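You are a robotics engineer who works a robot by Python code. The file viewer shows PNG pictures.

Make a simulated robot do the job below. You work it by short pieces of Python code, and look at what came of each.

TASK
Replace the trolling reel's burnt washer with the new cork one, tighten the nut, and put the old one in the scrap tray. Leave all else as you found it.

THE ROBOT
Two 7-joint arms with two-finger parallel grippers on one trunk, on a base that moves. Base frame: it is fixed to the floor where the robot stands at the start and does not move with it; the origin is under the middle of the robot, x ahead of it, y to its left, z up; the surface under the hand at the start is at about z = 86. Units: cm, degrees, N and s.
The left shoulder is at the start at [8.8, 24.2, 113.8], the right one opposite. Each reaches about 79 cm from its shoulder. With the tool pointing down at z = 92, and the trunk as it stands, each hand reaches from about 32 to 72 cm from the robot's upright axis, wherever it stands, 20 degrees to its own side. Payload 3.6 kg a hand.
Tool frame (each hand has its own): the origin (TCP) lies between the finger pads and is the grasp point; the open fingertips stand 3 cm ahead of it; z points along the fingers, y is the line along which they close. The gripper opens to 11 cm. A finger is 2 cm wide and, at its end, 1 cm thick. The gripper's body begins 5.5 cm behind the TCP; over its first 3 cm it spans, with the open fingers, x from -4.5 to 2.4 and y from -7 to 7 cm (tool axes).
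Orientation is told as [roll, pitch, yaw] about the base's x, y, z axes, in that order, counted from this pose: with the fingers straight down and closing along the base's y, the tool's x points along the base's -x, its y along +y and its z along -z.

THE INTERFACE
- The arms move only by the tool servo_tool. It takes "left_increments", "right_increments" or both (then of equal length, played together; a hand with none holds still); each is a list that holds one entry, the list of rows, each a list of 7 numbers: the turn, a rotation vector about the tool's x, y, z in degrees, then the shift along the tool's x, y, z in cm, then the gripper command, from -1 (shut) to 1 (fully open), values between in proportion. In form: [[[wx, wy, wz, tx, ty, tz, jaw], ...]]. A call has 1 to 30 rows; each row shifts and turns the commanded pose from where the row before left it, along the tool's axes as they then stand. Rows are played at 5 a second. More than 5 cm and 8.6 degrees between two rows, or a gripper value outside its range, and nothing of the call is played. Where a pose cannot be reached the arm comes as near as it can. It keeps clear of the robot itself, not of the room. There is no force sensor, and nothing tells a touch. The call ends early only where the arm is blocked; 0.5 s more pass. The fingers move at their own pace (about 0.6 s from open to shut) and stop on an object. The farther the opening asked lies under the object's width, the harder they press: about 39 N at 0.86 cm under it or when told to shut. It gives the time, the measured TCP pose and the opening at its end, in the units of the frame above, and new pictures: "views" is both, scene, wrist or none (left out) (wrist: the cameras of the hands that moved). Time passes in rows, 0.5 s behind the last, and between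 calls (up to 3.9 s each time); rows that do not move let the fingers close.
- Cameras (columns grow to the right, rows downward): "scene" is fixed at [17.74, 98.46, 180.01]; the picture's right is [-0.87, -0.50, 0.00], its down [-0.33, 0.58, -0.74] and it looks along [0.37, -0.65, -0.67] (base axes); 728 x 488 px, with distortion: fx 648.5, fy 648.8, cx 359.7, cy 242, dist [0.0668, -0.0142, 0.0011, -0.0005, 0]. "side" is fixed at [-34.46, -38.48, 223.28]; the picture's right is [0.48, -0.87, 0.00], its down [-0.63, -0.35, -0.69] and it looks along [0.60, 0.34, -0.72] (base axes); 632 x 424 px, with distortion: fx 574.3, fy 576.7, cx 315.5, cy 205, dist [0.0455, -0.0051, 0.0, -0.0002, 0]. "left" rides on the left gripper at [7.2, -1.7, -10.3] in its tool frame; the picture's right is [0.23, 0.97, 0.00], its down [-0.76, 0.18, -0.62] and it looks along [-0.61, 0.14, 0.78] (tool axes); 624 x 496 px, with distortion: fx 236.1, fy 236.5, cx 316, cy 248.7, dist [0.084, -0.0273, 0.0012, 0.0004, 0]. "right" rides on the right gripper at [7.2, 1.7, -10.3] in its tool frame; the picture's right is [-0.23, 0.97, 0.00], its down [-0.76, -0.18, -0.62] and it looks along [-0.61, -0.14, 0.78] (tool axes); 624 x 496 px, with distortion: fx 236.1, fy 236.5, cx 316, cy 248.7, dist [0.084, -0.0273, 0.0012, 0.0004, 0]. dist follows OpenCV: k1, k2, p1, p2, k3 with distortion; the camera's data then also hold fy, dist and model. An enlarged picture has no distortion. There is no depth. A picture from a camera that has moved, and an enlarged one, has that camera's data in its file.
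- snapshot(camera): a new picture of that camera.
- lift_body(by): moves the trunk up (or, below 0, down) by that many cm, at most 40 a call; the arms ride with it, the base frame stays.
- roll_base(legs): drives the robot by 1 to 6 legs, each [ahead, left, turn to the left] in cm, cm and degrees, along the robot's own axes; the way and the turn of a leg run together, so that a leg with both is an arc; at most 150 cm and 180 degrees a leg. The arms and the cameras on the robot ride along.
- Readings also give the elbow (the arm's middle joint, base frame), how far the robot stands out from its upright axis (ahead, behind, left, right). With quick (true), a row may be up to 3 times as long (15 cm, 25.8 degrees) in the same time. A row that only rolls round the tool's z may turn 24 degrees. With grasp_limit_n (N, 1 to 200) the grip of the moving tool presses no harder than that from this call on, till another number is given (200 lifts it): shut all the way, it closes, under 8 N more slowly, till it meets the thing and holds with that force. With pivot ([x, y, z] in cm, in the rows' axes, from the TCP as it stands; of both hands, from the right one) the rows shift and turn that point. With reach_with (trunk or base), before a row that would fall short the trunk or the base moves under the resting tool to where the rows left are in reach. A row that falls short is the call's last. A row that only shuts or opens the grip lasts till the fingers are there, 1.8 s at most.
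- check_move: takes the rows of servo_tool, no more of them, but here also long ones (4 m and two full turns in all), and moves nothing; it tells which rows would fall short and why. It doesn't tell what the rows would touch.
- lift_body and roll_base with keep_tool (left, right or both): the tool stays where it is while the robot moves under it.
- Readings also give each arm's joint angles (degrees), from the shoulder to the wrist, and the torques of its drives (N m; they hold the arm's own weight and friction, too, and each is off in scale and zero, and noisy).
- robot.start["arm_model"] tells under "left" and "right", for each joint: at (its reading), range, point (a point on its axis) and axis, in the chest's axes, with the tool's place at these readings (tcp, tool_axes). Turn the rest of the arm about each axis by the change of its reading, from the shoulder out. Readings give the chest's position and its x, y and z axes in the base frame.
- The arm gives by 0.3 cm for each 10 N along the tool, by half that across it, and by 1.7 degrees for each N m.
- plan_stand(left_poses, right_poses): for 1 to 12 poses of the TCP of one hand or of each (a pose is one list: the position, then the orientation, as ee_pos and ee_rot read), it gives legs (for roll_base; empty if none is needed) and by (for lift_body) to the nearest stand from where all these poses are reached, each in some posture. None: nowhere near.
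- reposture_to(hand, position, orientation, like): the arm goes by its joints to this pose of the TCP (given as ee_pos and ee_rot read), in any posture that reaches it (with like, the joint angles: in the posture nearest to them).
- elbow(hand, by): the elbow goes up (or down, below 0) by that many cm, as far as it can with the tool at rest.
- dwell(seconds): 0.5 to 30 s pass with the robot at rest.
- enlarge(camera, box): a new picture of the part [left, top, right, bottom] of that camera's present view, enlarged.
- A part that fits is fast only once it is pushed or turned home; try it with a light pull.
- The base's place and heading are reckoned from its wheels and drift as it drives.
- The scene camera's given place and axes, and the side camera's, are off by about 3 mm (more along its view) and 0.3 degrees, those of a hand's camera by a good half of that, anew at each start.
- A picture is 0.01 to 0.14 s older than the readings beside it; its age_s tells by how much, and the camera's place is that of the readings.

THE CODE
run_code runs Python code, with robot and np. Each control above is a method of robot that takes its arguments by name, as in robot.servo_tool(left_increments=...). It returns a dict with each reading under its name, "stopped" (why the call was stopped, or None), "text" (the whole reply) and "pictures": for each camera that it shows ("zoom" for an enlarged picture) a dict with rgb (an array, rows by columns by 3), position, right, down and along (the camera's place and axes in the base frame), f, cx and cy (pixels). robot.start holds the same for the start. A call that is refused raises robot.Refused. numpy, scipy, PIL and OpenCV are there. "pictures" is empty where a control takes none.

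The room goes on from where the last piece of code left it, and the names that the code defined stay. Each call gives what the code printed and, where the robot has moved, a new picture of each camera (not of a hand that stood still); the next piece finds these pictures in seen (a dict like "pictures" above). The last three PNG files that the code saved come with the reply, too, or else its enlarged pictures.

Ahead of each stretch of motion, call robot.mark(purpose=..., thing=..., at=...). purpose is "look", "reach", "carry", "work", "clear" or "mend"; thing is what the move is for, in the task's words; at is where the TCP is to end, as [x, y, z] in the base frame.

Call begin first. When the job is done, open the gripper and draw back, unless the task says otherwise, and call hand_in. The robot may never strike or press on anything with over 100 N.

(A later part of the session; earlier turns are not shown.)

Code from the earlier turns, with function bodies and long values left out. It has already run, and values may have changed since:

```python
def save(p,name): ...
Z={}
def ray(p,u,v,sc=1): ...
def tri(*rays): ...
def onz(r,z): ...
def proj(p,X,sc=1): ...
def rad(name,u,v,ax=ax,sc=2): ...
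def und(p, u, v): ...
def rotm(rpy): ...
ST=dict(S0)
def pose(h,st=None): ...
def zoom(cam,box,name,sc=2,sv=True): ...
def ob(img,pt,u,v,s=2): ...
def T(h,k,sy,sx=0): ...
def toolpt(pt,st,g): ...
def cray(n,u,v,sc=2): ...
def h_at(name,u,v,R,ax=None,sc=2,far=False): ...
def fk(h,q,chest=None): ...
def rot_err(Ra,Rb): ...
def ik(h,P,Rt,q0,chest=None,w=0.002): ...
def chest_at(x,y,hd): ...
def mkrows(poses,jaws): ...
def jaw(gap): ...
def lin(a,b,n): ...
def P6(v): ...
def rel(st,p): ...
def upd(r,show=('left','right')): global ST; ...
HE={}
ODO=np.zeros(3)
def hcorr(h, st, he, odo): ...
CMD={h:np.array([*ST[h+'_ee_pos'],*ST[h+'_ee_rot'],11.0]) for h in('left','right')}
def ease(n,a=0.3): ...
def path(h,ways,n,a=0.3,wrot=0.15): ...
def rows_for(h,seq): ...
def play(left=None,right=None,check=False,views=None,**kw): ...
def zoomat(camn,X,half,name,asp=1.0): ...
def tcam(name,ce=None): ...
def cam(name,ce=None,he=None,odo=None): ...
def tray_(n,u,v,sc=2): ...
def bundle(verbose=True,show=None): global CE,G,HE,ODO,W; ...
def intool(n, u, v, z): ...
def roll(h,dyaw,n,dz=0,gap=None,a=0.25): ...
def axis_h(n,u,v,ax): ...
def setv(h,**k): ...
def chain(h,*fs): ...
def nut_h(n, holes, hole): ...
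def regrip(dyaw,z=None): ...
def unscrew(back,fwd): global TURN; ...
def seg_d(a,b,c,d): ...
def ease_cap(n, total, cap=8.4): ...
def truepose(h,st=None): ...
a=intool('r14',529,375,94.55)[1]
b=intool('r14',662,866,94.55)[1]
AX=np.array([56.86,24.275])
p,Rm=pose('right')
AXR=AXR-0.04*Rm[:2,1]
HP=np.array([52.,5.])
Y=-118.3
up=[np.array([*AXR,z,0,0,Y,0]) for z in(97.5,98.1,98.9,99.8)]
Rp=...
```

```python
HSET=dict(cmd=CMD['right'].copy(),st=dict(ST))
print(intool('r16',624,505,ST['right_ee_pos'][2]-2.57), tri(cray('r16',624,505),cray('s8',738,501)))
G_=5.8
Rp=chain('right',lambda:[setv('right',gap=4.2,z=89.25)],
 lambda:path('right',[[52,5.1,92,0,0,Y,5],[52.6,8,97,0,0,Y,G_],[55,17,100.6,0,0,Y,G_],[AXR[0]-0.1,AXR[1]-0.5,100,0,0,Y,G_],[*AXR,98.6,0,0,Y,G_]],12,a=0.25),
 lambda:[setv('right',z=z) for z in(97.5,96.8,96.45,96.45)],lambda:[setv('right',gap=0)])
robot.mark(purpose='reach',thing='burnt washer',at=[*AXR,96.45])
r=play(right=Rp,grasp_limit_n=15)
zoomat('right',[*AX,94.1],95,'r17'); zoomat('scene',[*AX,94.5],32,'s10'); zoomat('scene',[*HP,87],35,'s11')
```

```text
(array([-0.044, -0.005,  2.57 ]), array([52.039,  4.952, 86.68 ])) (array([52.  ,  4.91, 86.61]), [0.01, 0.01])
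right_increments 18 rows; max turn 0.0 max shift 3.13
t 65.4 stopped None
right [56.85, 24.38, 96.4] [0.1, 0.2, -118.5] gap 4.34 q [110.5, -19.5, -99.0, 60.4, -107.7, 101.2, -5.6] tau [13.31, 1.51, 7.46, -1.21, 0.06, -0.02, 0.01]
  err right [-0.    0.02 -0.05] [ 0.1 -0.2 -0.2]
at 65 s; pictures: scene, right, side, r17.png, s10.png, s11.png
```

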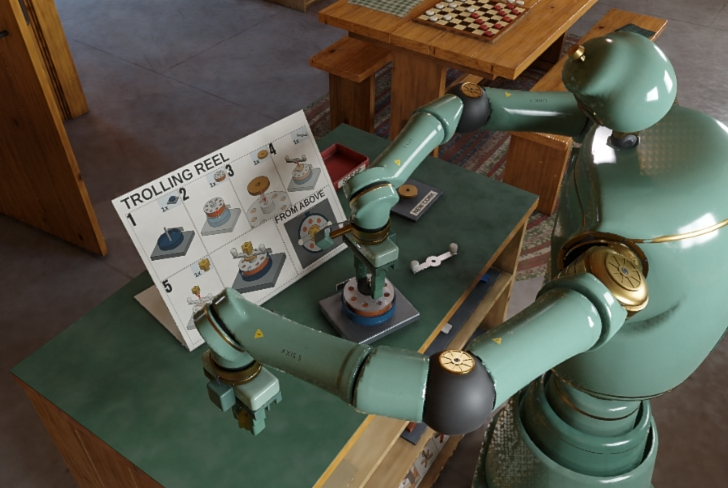

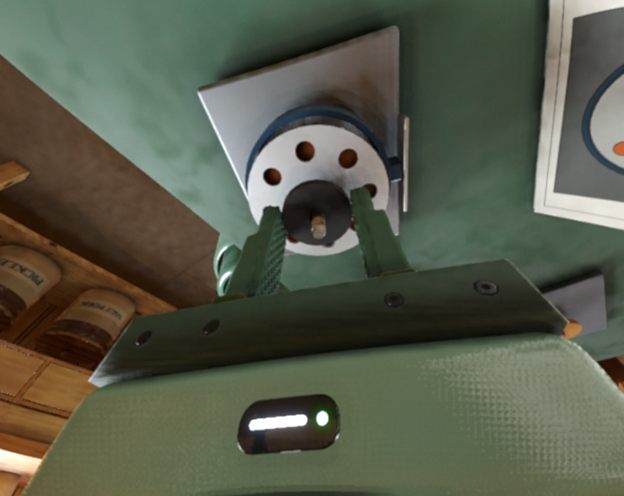

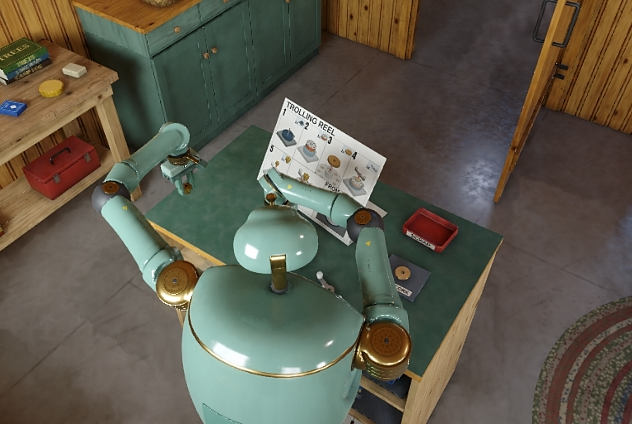

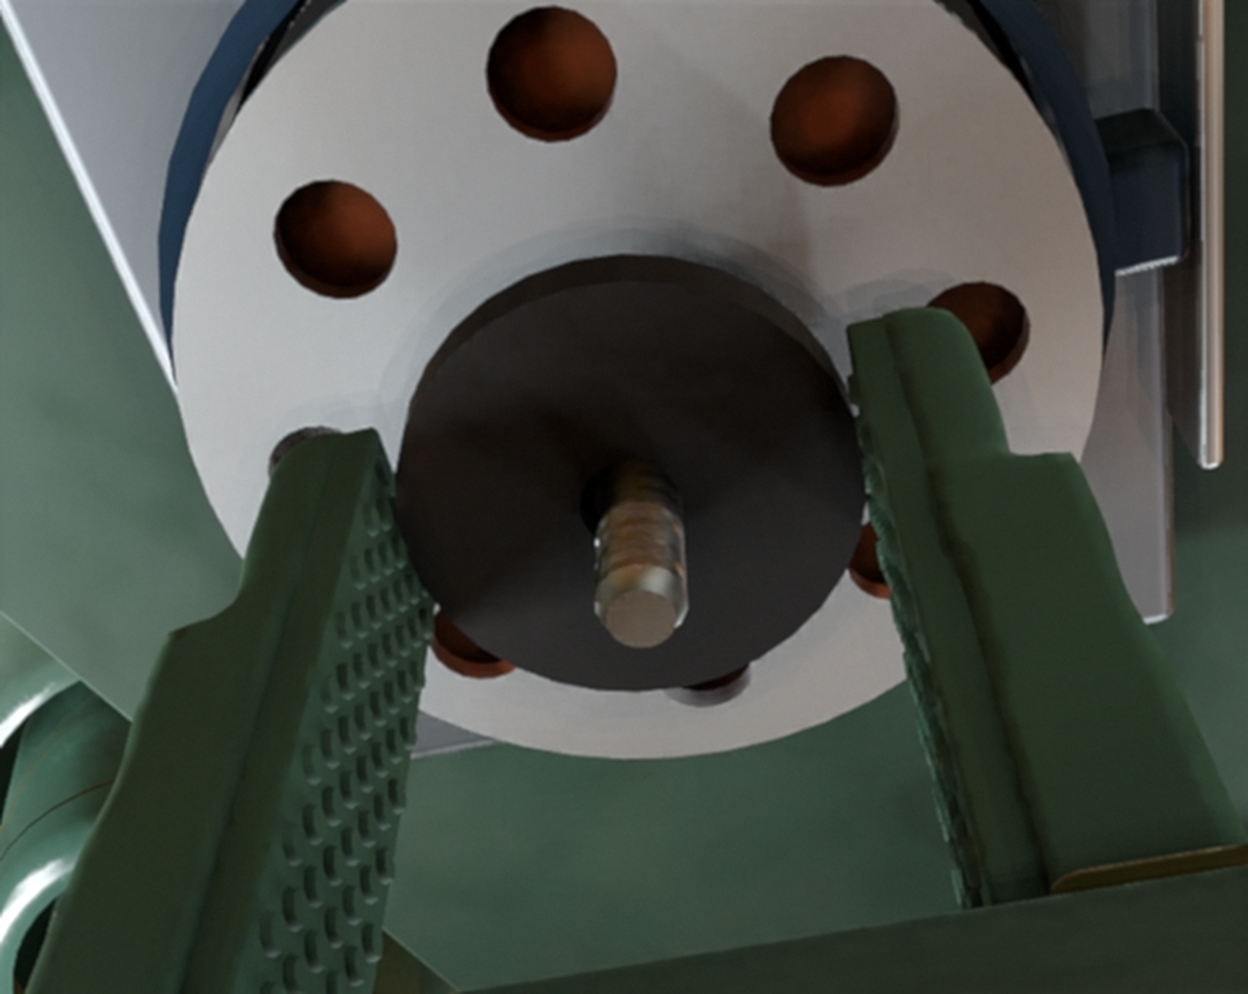

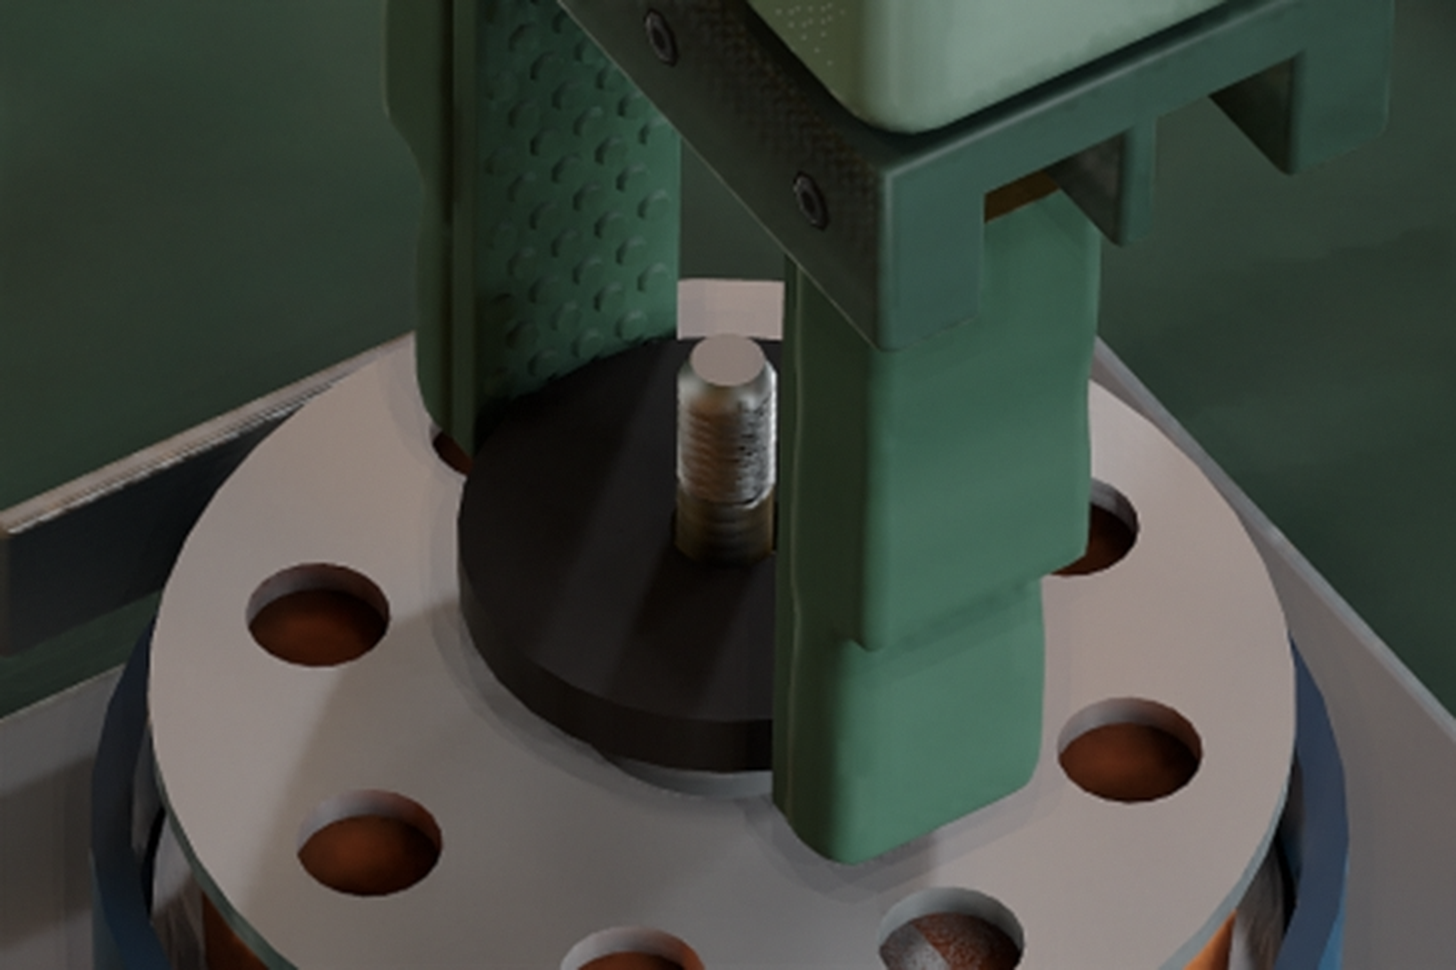

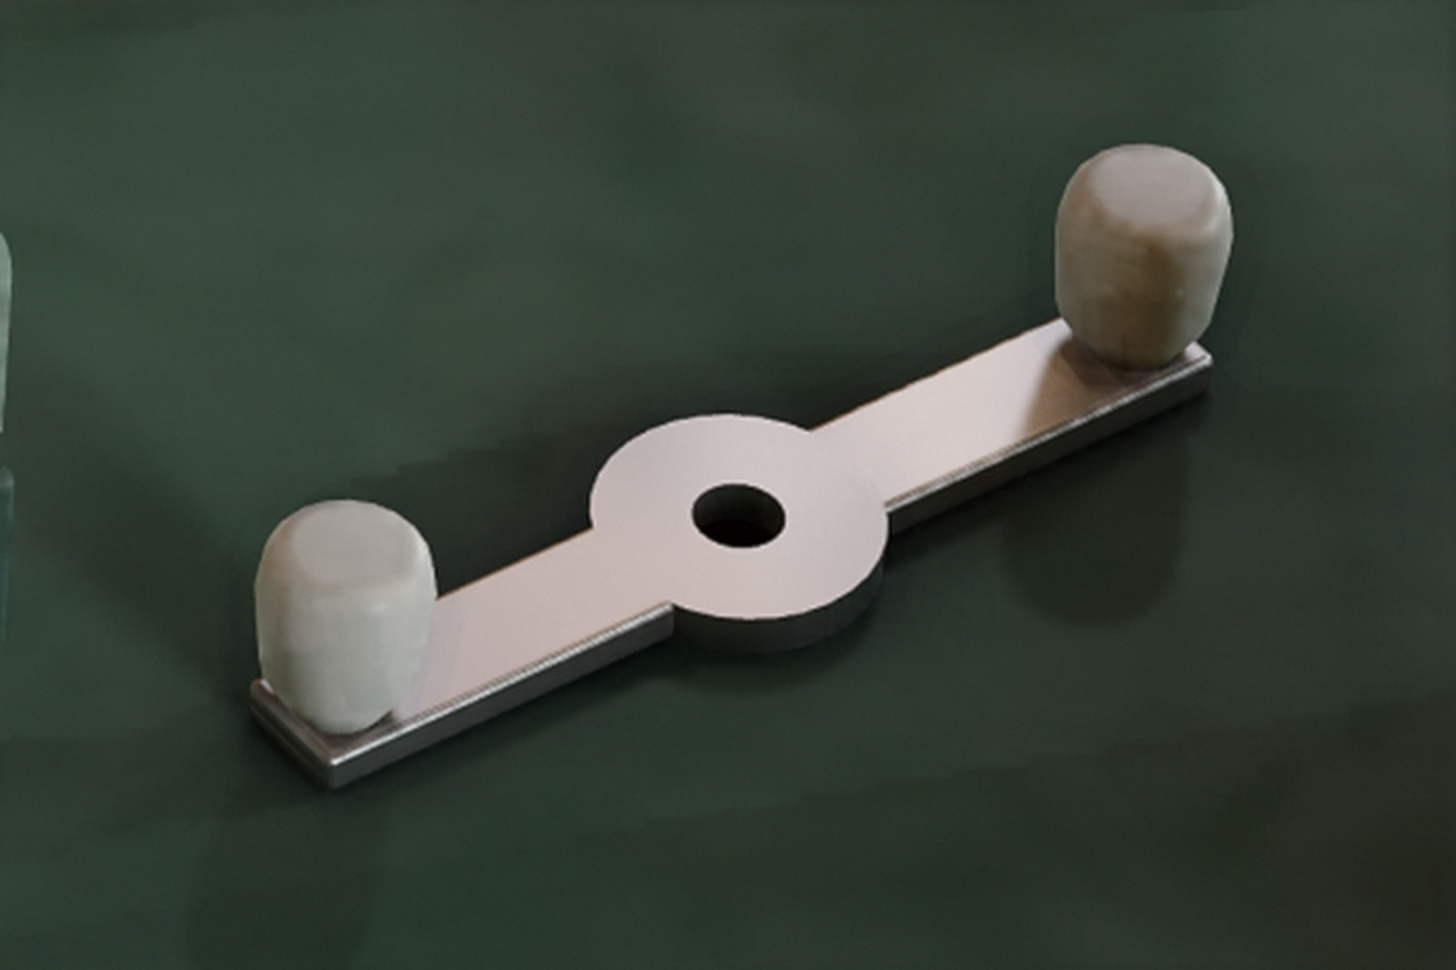

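```python
WREF=dict(cmd=CMD['right'].copy(),st=dict(ST))
print(Z['s8']['cx'],Z['s8']['cy'],Z['s11']['cx'],Z['s11']['cy'],Z['s8']['f'],Z['s11']['f'])
print('handle hole',axis_h('s11',738,515,np.array([52.0,4.91])),axis_h('s8',738,501,np.array([52.0,4.91])))
print('washer hole',intool('r17',631,507,94.13),'spindle',intool('r17',641,619,95.93))
zoom('scene',[305,135,385,195],'s12'); zoom('side',[395,200,465,258],'d3'); zoom('side',[375,250,435,305],'d4')
```

```text
-393.3 61.7 -393.3 61.7 6708.7 6708.7
handle hole (array([51.982,  4.903, 86.427]), np.float64(0.019)) (array([51.997,  4.909, 86.62 ]), np.float64(0.004))
washer hole (array([-0.019,  0.007,  2.27 ]), array([56.854, 24.365, 94.13 ])) spindle (array([-0.041,  0.084,  0.47 ]), array([56.906, 24.305, 95.93 ]))
at 65 s; pictures: s12.png, d3.png, d4.png
```

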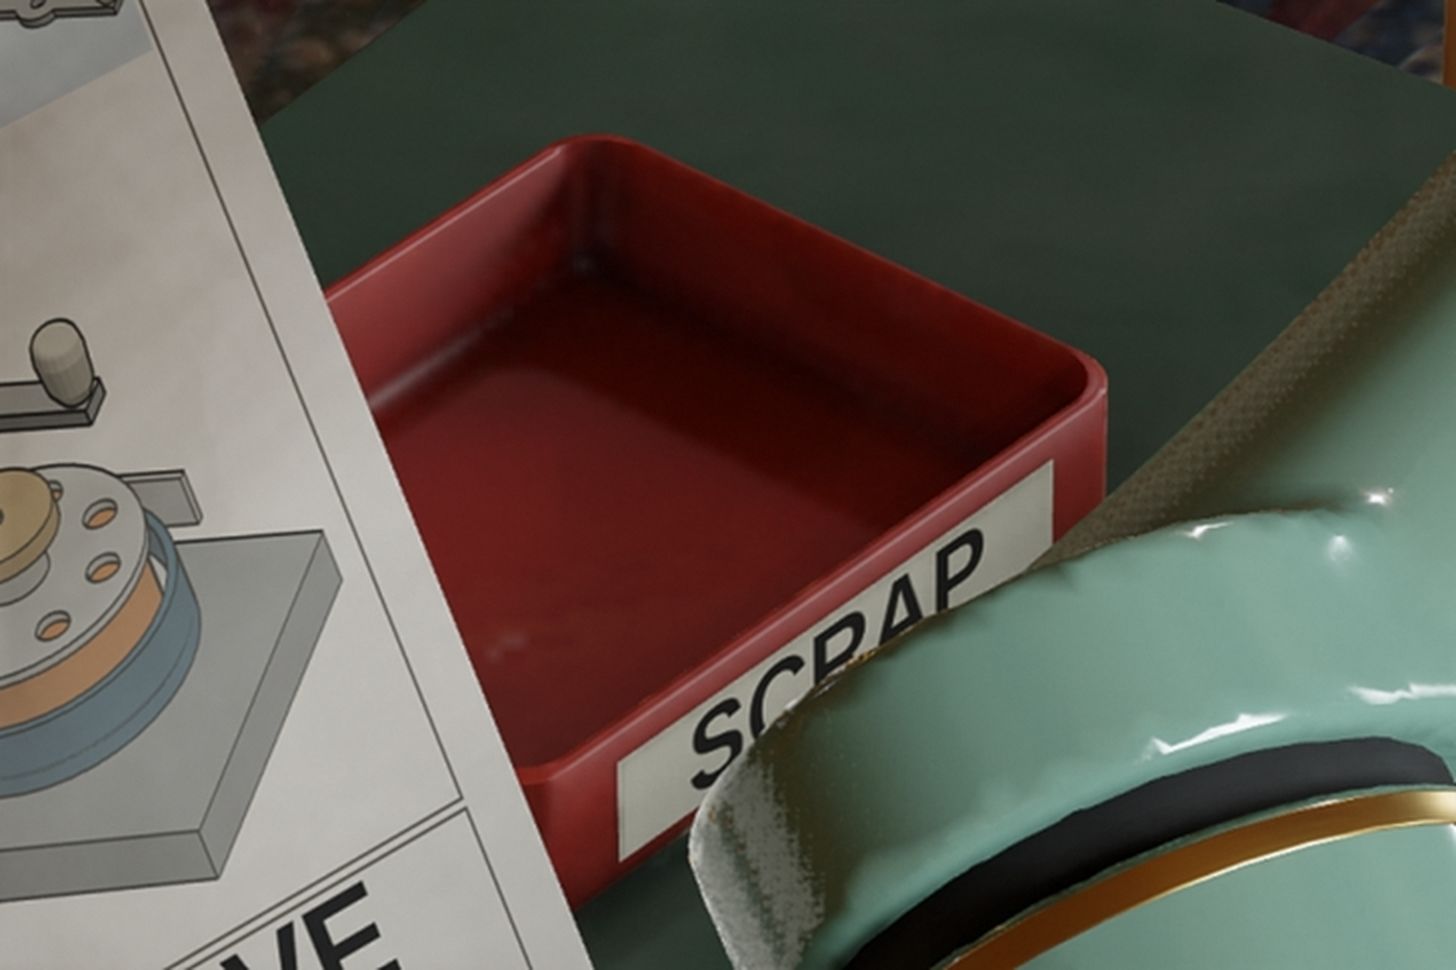

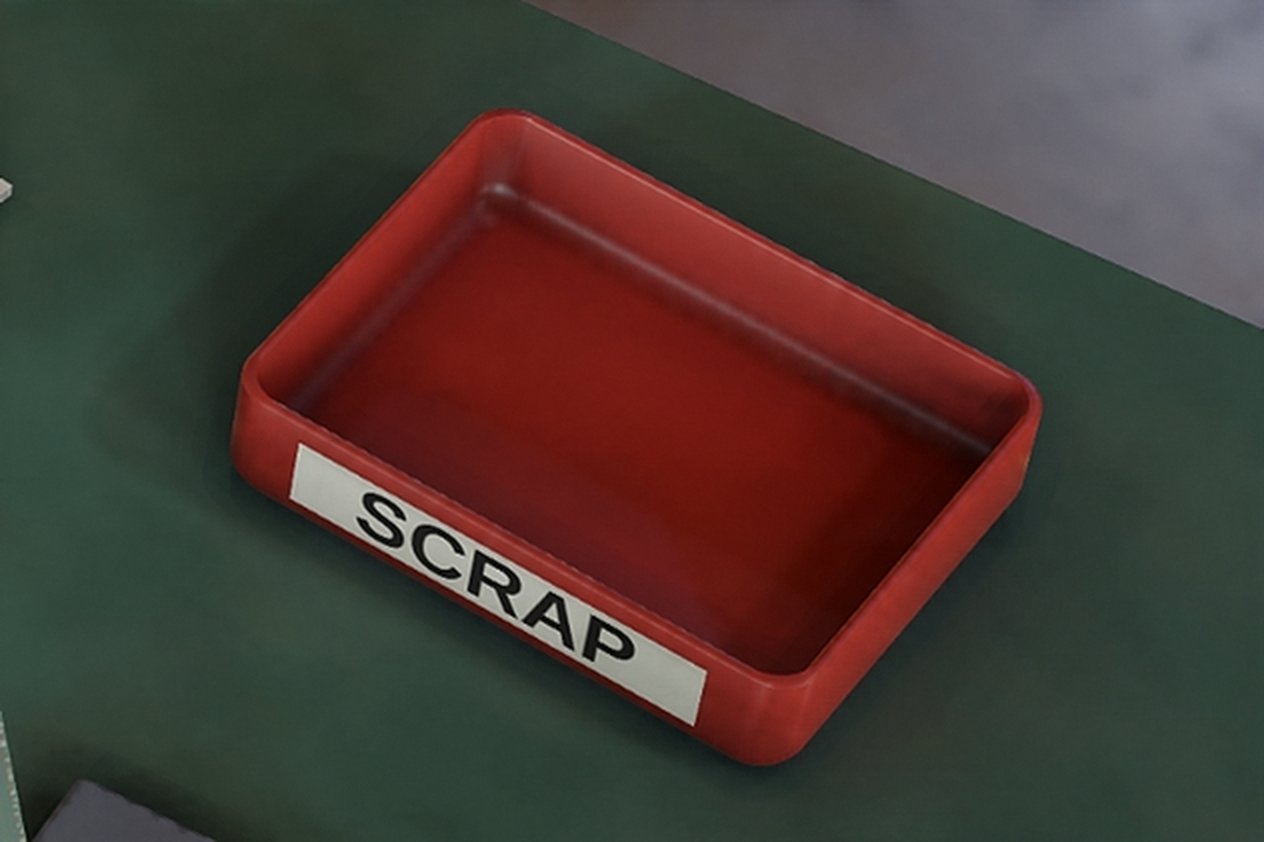

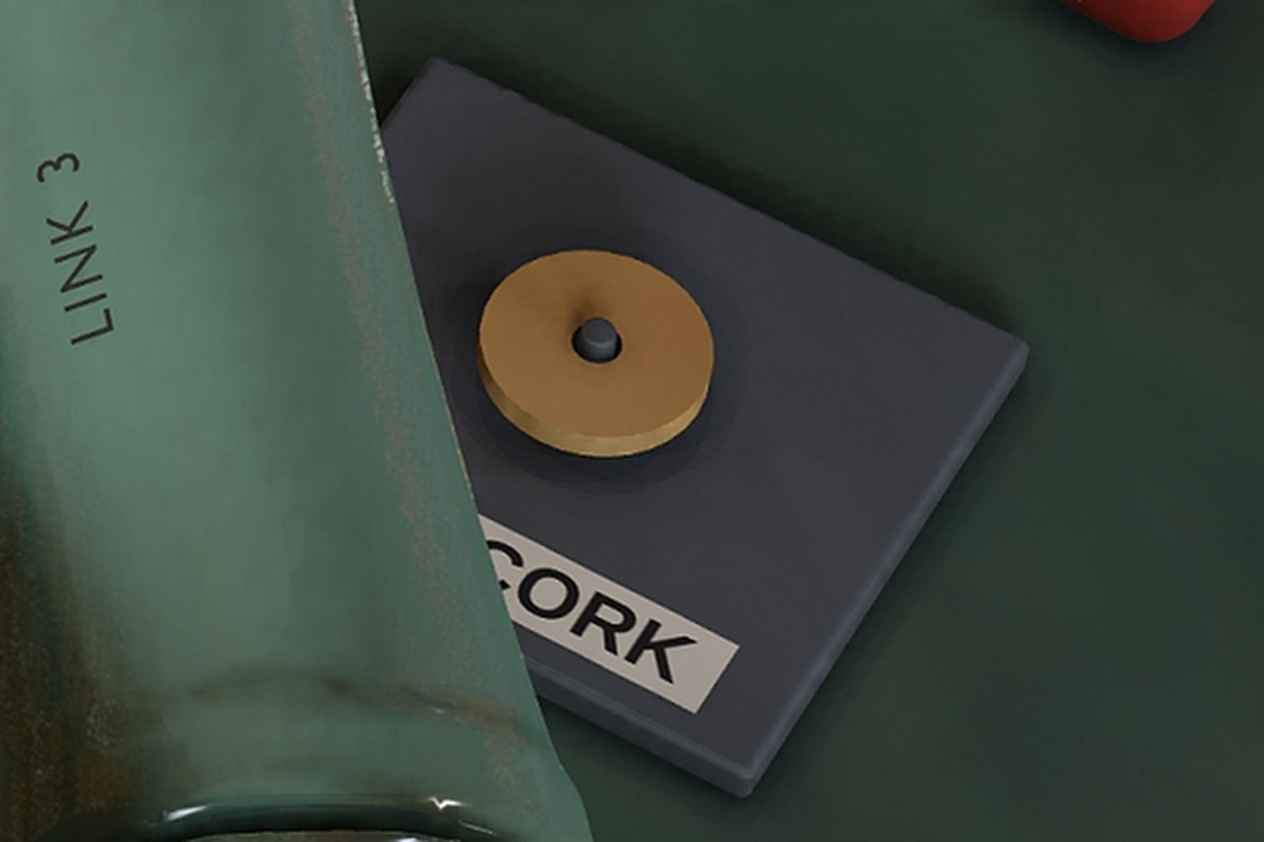

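```python
ob('d4','cork',597,342);ob('d4','K1',696,713);ob('d4','K2',739,645)
ob('s12','S1',618,763);ob('d3','S1',299,443);ob('s12','S2',620,861);ob('d3','S2',290,498);ob('s12','S3',1053,459);ob('d3','S3',707,671)
ob('r17','sp',641,619);ob('r17','h3',335,239);ob('r17','h4',551,74);ob('r17','h9',834,120)
ob('s9','h9',320,580)
bundle(show=['sp','cork','S1','S2','S3'])
zr=tri(cray('s12',1100,375),cray('d3',785,682)); print(zr)
cs=[onz(cray('d3',*uv),89.0) for uv in [(505,110),(1037,392),(785,680),(247,375)]]; print(cs,np.mean(cs,0))
TR=np.array([85.6,-12.2])
Yt=-155
p,Rm=pose('right'); A2=AXR+0.04*Rm[:2,1]
up=[np.array([*A2,z,0,0,Y,0]) for z in(96.75,97.4,98.3,99.3)]
Rp=chain('right',lambda:up,lambda:path('right',[[A2[0]+0.3,A2[1]-1.8,100.6,0,0,Y,0],[61,5,100,0,0,Y-8,0],[71,-8.5,97.5,0,0,Y-22,0],[84.6,-12.1,94.5,0,0,Yt+1,0],[*TR,91.5,0,0,Yt,0]],19,a=0.25),
 lambda:[setv('right',z=z) for z in(90.4,89.8,89.55)])
play(right=Rp,check=True)
```

```text
cost 22.838481305499684 433
scene [ 0.29  0.17 -0.08 -0.02  0.4  -0.01]
side [-0.02  0.21 -0.19 -0.11  0.03  0.08]
left [ 0.17 -0.07  0.1   0.08  0.18  0.02]
right [-0.04 -0.13 -0.16 -0.12 -0.1   0.07]
[ 2.31  2.52  4.6  -6.42  0.55  1.64 -4.88  0.96  2.99  0.09] odo [ 0.01 -0.05 -0.08]
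('left', 0.0) [ 0.01 -0.01 -0.01  0.02 -0.03  0.18]
('left', 2.4) [ 0.05 -0.01 -0.   -0.04  0.07 -0.05]
('left', 9.6) [ 0.02  0.   -0.04  0.02  0.01  0.04]
('left', 24.2) [ 0.06  0.11  0.04  0.02 -0.01 -0.02]
('left', 48.1) [-0.03 -0.1  -0.01 -0.02  0.01  0.01]
('right', 0.0) [-0.01  0.01 -0.01  0.12 -0.01 -0.16]
('right', 2.4) [ 0.08  0.04  0.03 -0.01  0.05 -0.01]
('right', 9.6) [-0.01 -0.05  0.01 -0.02 -0.02  0.01]
('right', 53.7) [-0.06  0.06  0.   -0.01  0.05  0.03]
('right', 65.4) [-0.04 -0.04  0.   -0.01  0.02  0.01]
sp [56.87 24.28 95.94] [0.05 0.05 0.07]
cork [ 66.29 -11.69  88.6 ] [0.09 0.08 0.1 ]
S1 [82.   -6.53 88.4 ] [0.1  0.09 0.11]
S2 [82.   -6.54 86.6 ] [0.1  0.09 0.11]
S3 [ 80.25 -16.39  88.39] [0.11 0.1  0.12]
(array([ 80.32, -17.99,  88.92]), [0.005, 0.005])
[array([92.68, -6.88, 89.  ]), array([ 90.41, -19.89,  89.  ]), array([ 80.3 , -17.99,  89.  ]), array([82.72, -4.96, 89.  ])] [ 86.5275 -12.43    89.    ]
right_increments 26 rows; max turn 3.7 max shift 3.87
every row is in reach
at 65 s; pictures: scene, side
```

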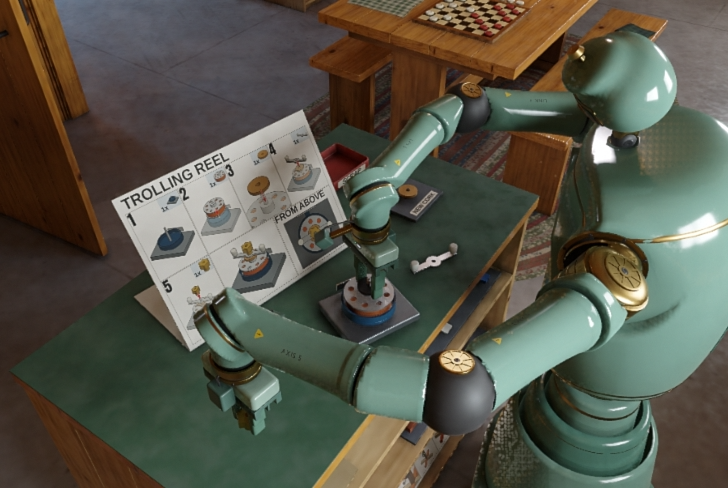

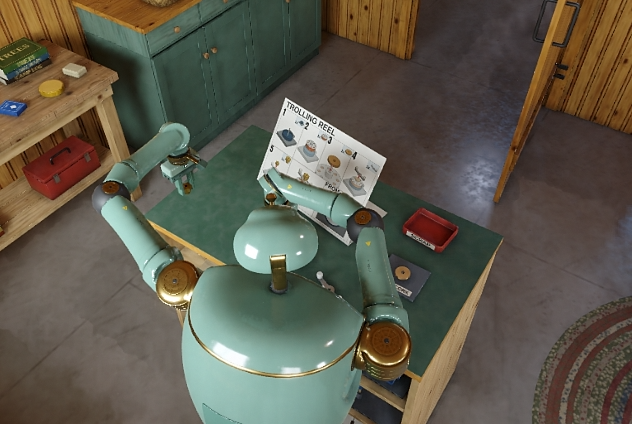

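```python
Rp[-1][2]=89.4
robot.mark(purpose='carry',thing='burnt washer to the scrap tray',at=[*TR,89.4])
r=play(right=Rp)
zoomat('right',[*TR,87],120,'r18'); zoomat('scene',[*TR,88],40,'s13'); zoomat('scene',[*AX,94],32,'s14')
```

```text
right_increments 26 rows; max turn 3.7 max shift 3.87
t 70.8 stopped None
right [85.64, -12.24, 89.54] [-0.1, -0.1, -155.0] gap 4.34 q [99.9, 12.6, -106.0, 27.4, -105.9, 98.1, -32.3] tau [18.9, -0.35, 5.12, -1.32, -0.03, -0.11, -0.03]
  err right [ 0.04 -0.04  0.14] [ 0.   0.1 -0. ]
at 71 s; pictures: scene, right, side, r18.png, s13.png, s14.png
```

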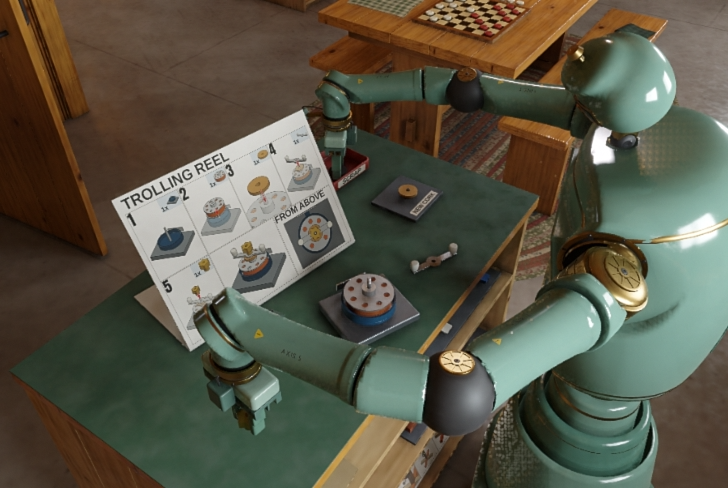

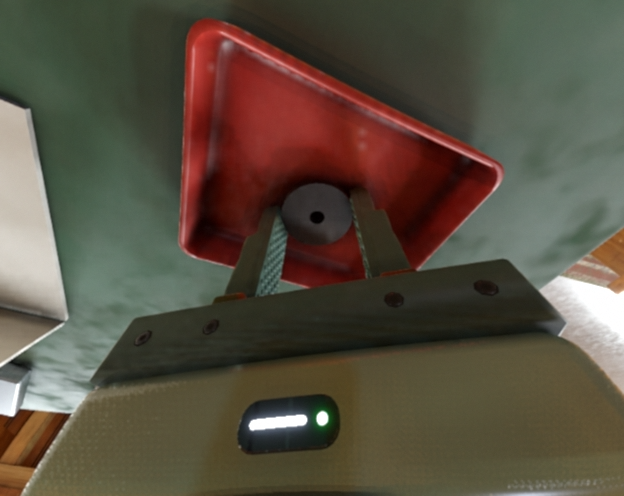

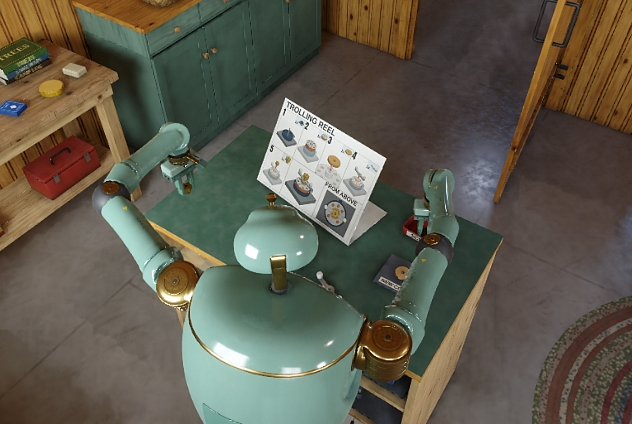

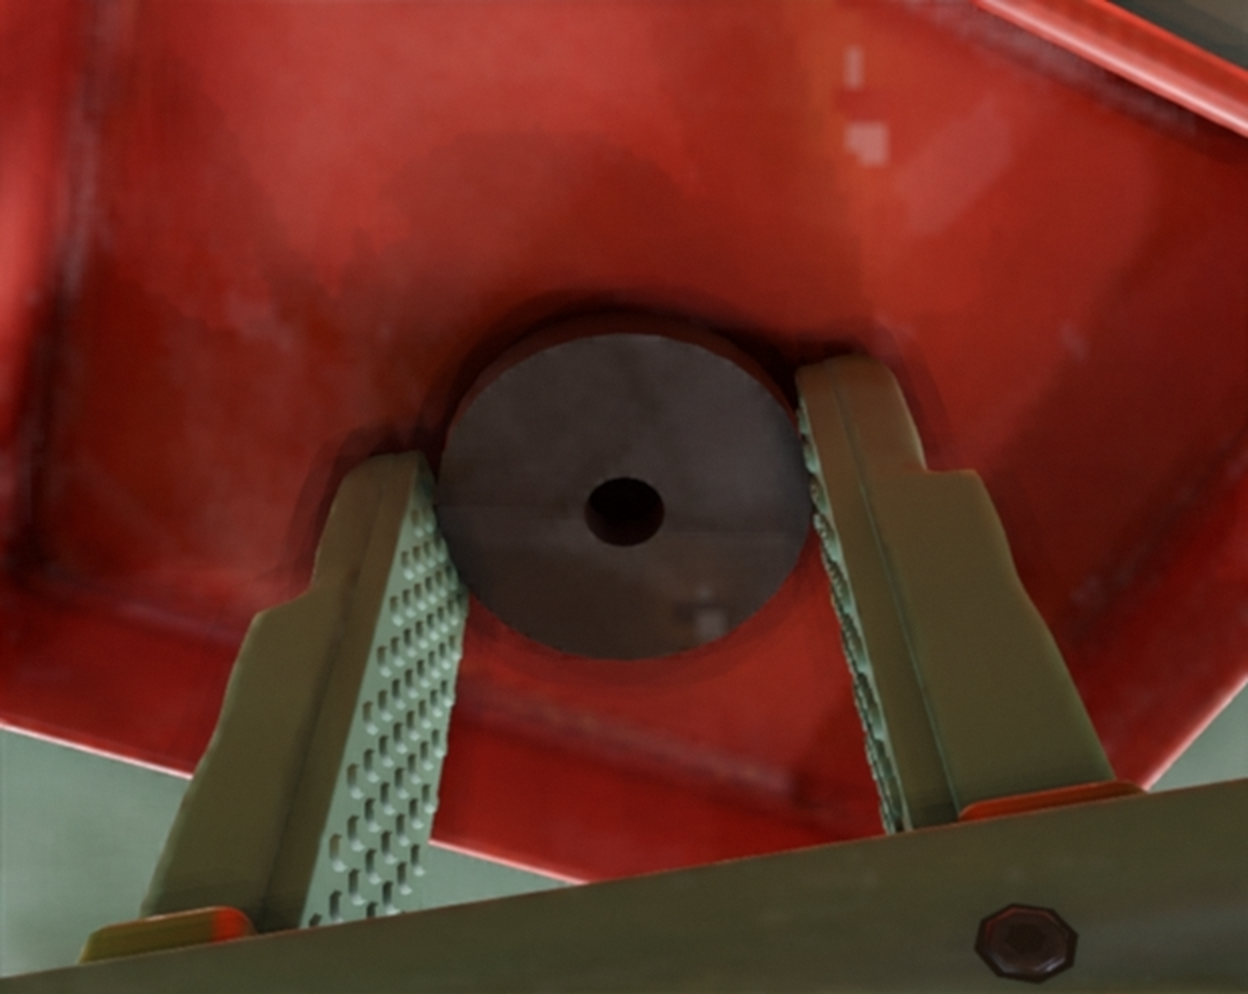

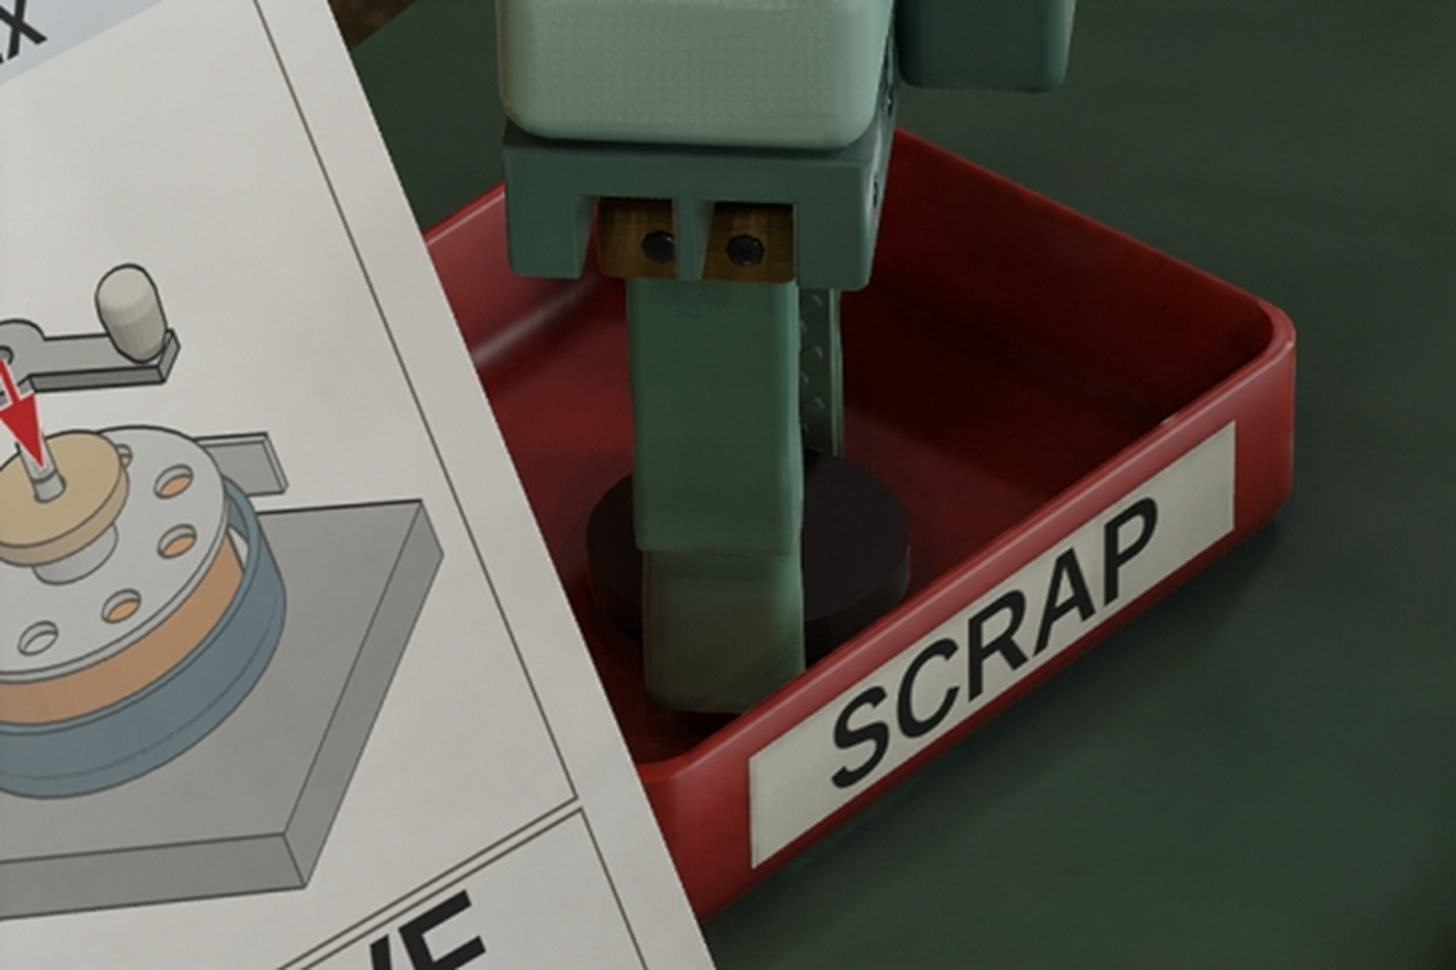

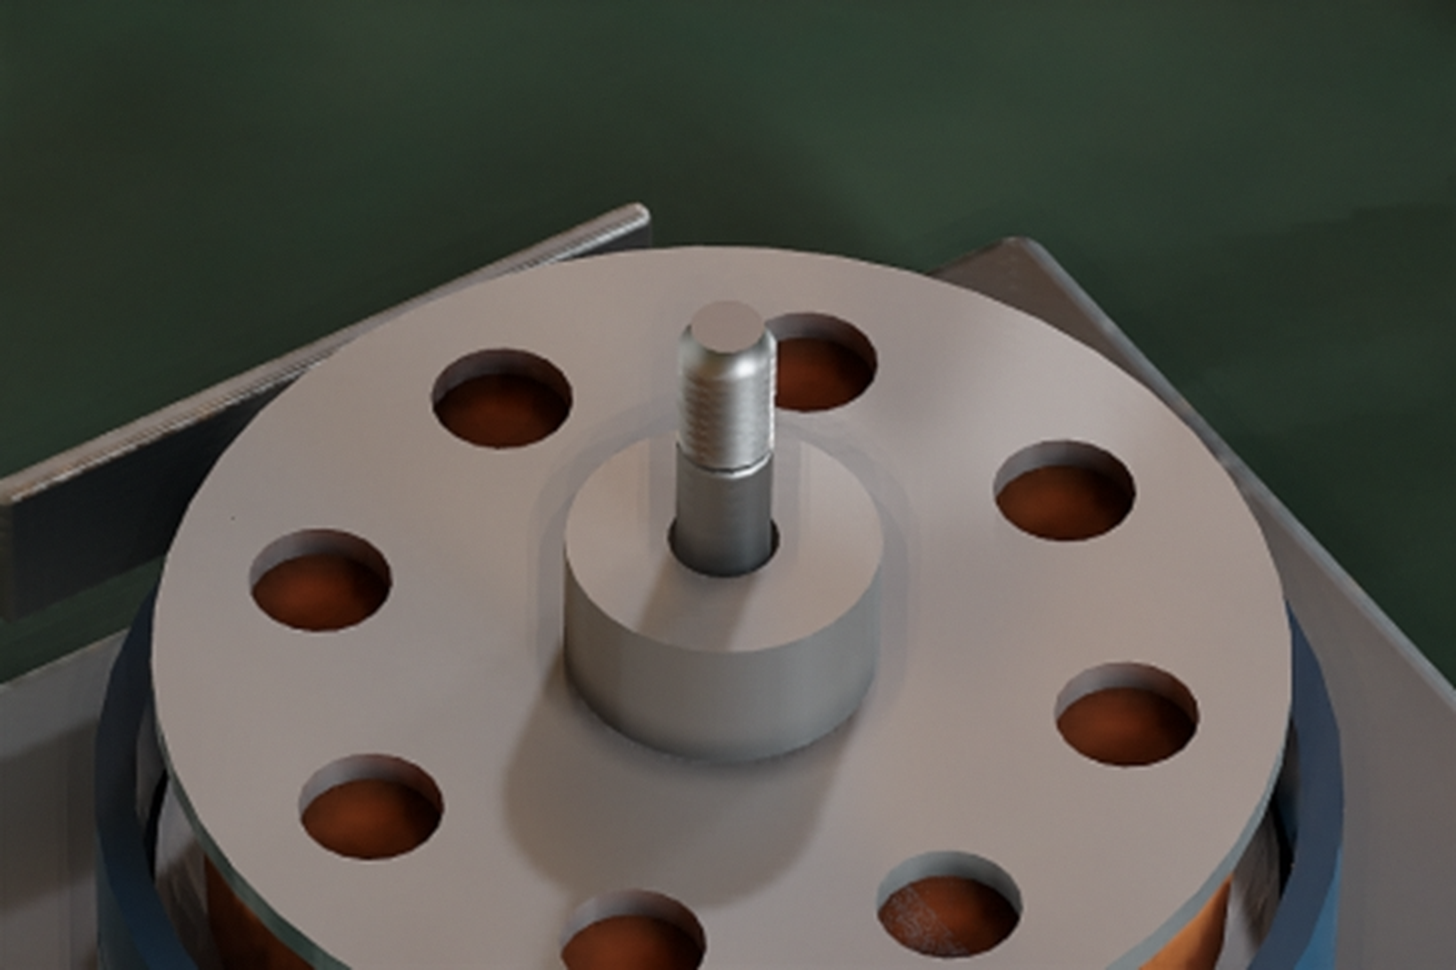

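```python
CK=W['cork'].copy(); Yc=-136
CKc=CK[:2]+np.array([0.02,0.04])
robot.mark(purpose='reach',thing='new cork washer',at=[*CKc,90.75])
Rp=chain('right',lambda:[setv('right',gap=5.8)],
 lambda:path('right',[[TR[0]-0.1,TR[1],92.2,0,0,Yt,5.8],[83,-12.1,94.6,0,0,Yt+2,5.8],[70,-11.7,95,0,0,Yc-2,5.8],[*CKc,93,0,0,Yc,5.8]],12,a=0.3),
 lambda:[setv('right',z=z) for z in(91.8,91.1,90.75,90.75)],lambda:[setv('right',gap=0)])
r=play(right=Rp)
zoomat('right',[*CK[:2],88.6],85,'r19'); zoomat('scene',[*CK[:2],88.6],32,'s15'); zoomat('side',[*TR,87],40,'d5')
```

```text
right_increments 18 rows; max turn 3.2 max shift 2.49
t 76.2 stopped None
right [66.23, -11.7, 90.9] [0.0, 0.0, -136.1] gap 4.29 q [108.5, 44.0, -106.3, 105.9, -115.6, 93.1, -2.1] tau [11.74, -0.87, 8.48, -0.8, -0.19, -0.12, -0.07]
  err right [-0.08 -0.05  0.15] [ 0.   0.  -0.1]
at 76 s; pictures: scene, right, side, r19.png, s15.png, d5.png
```

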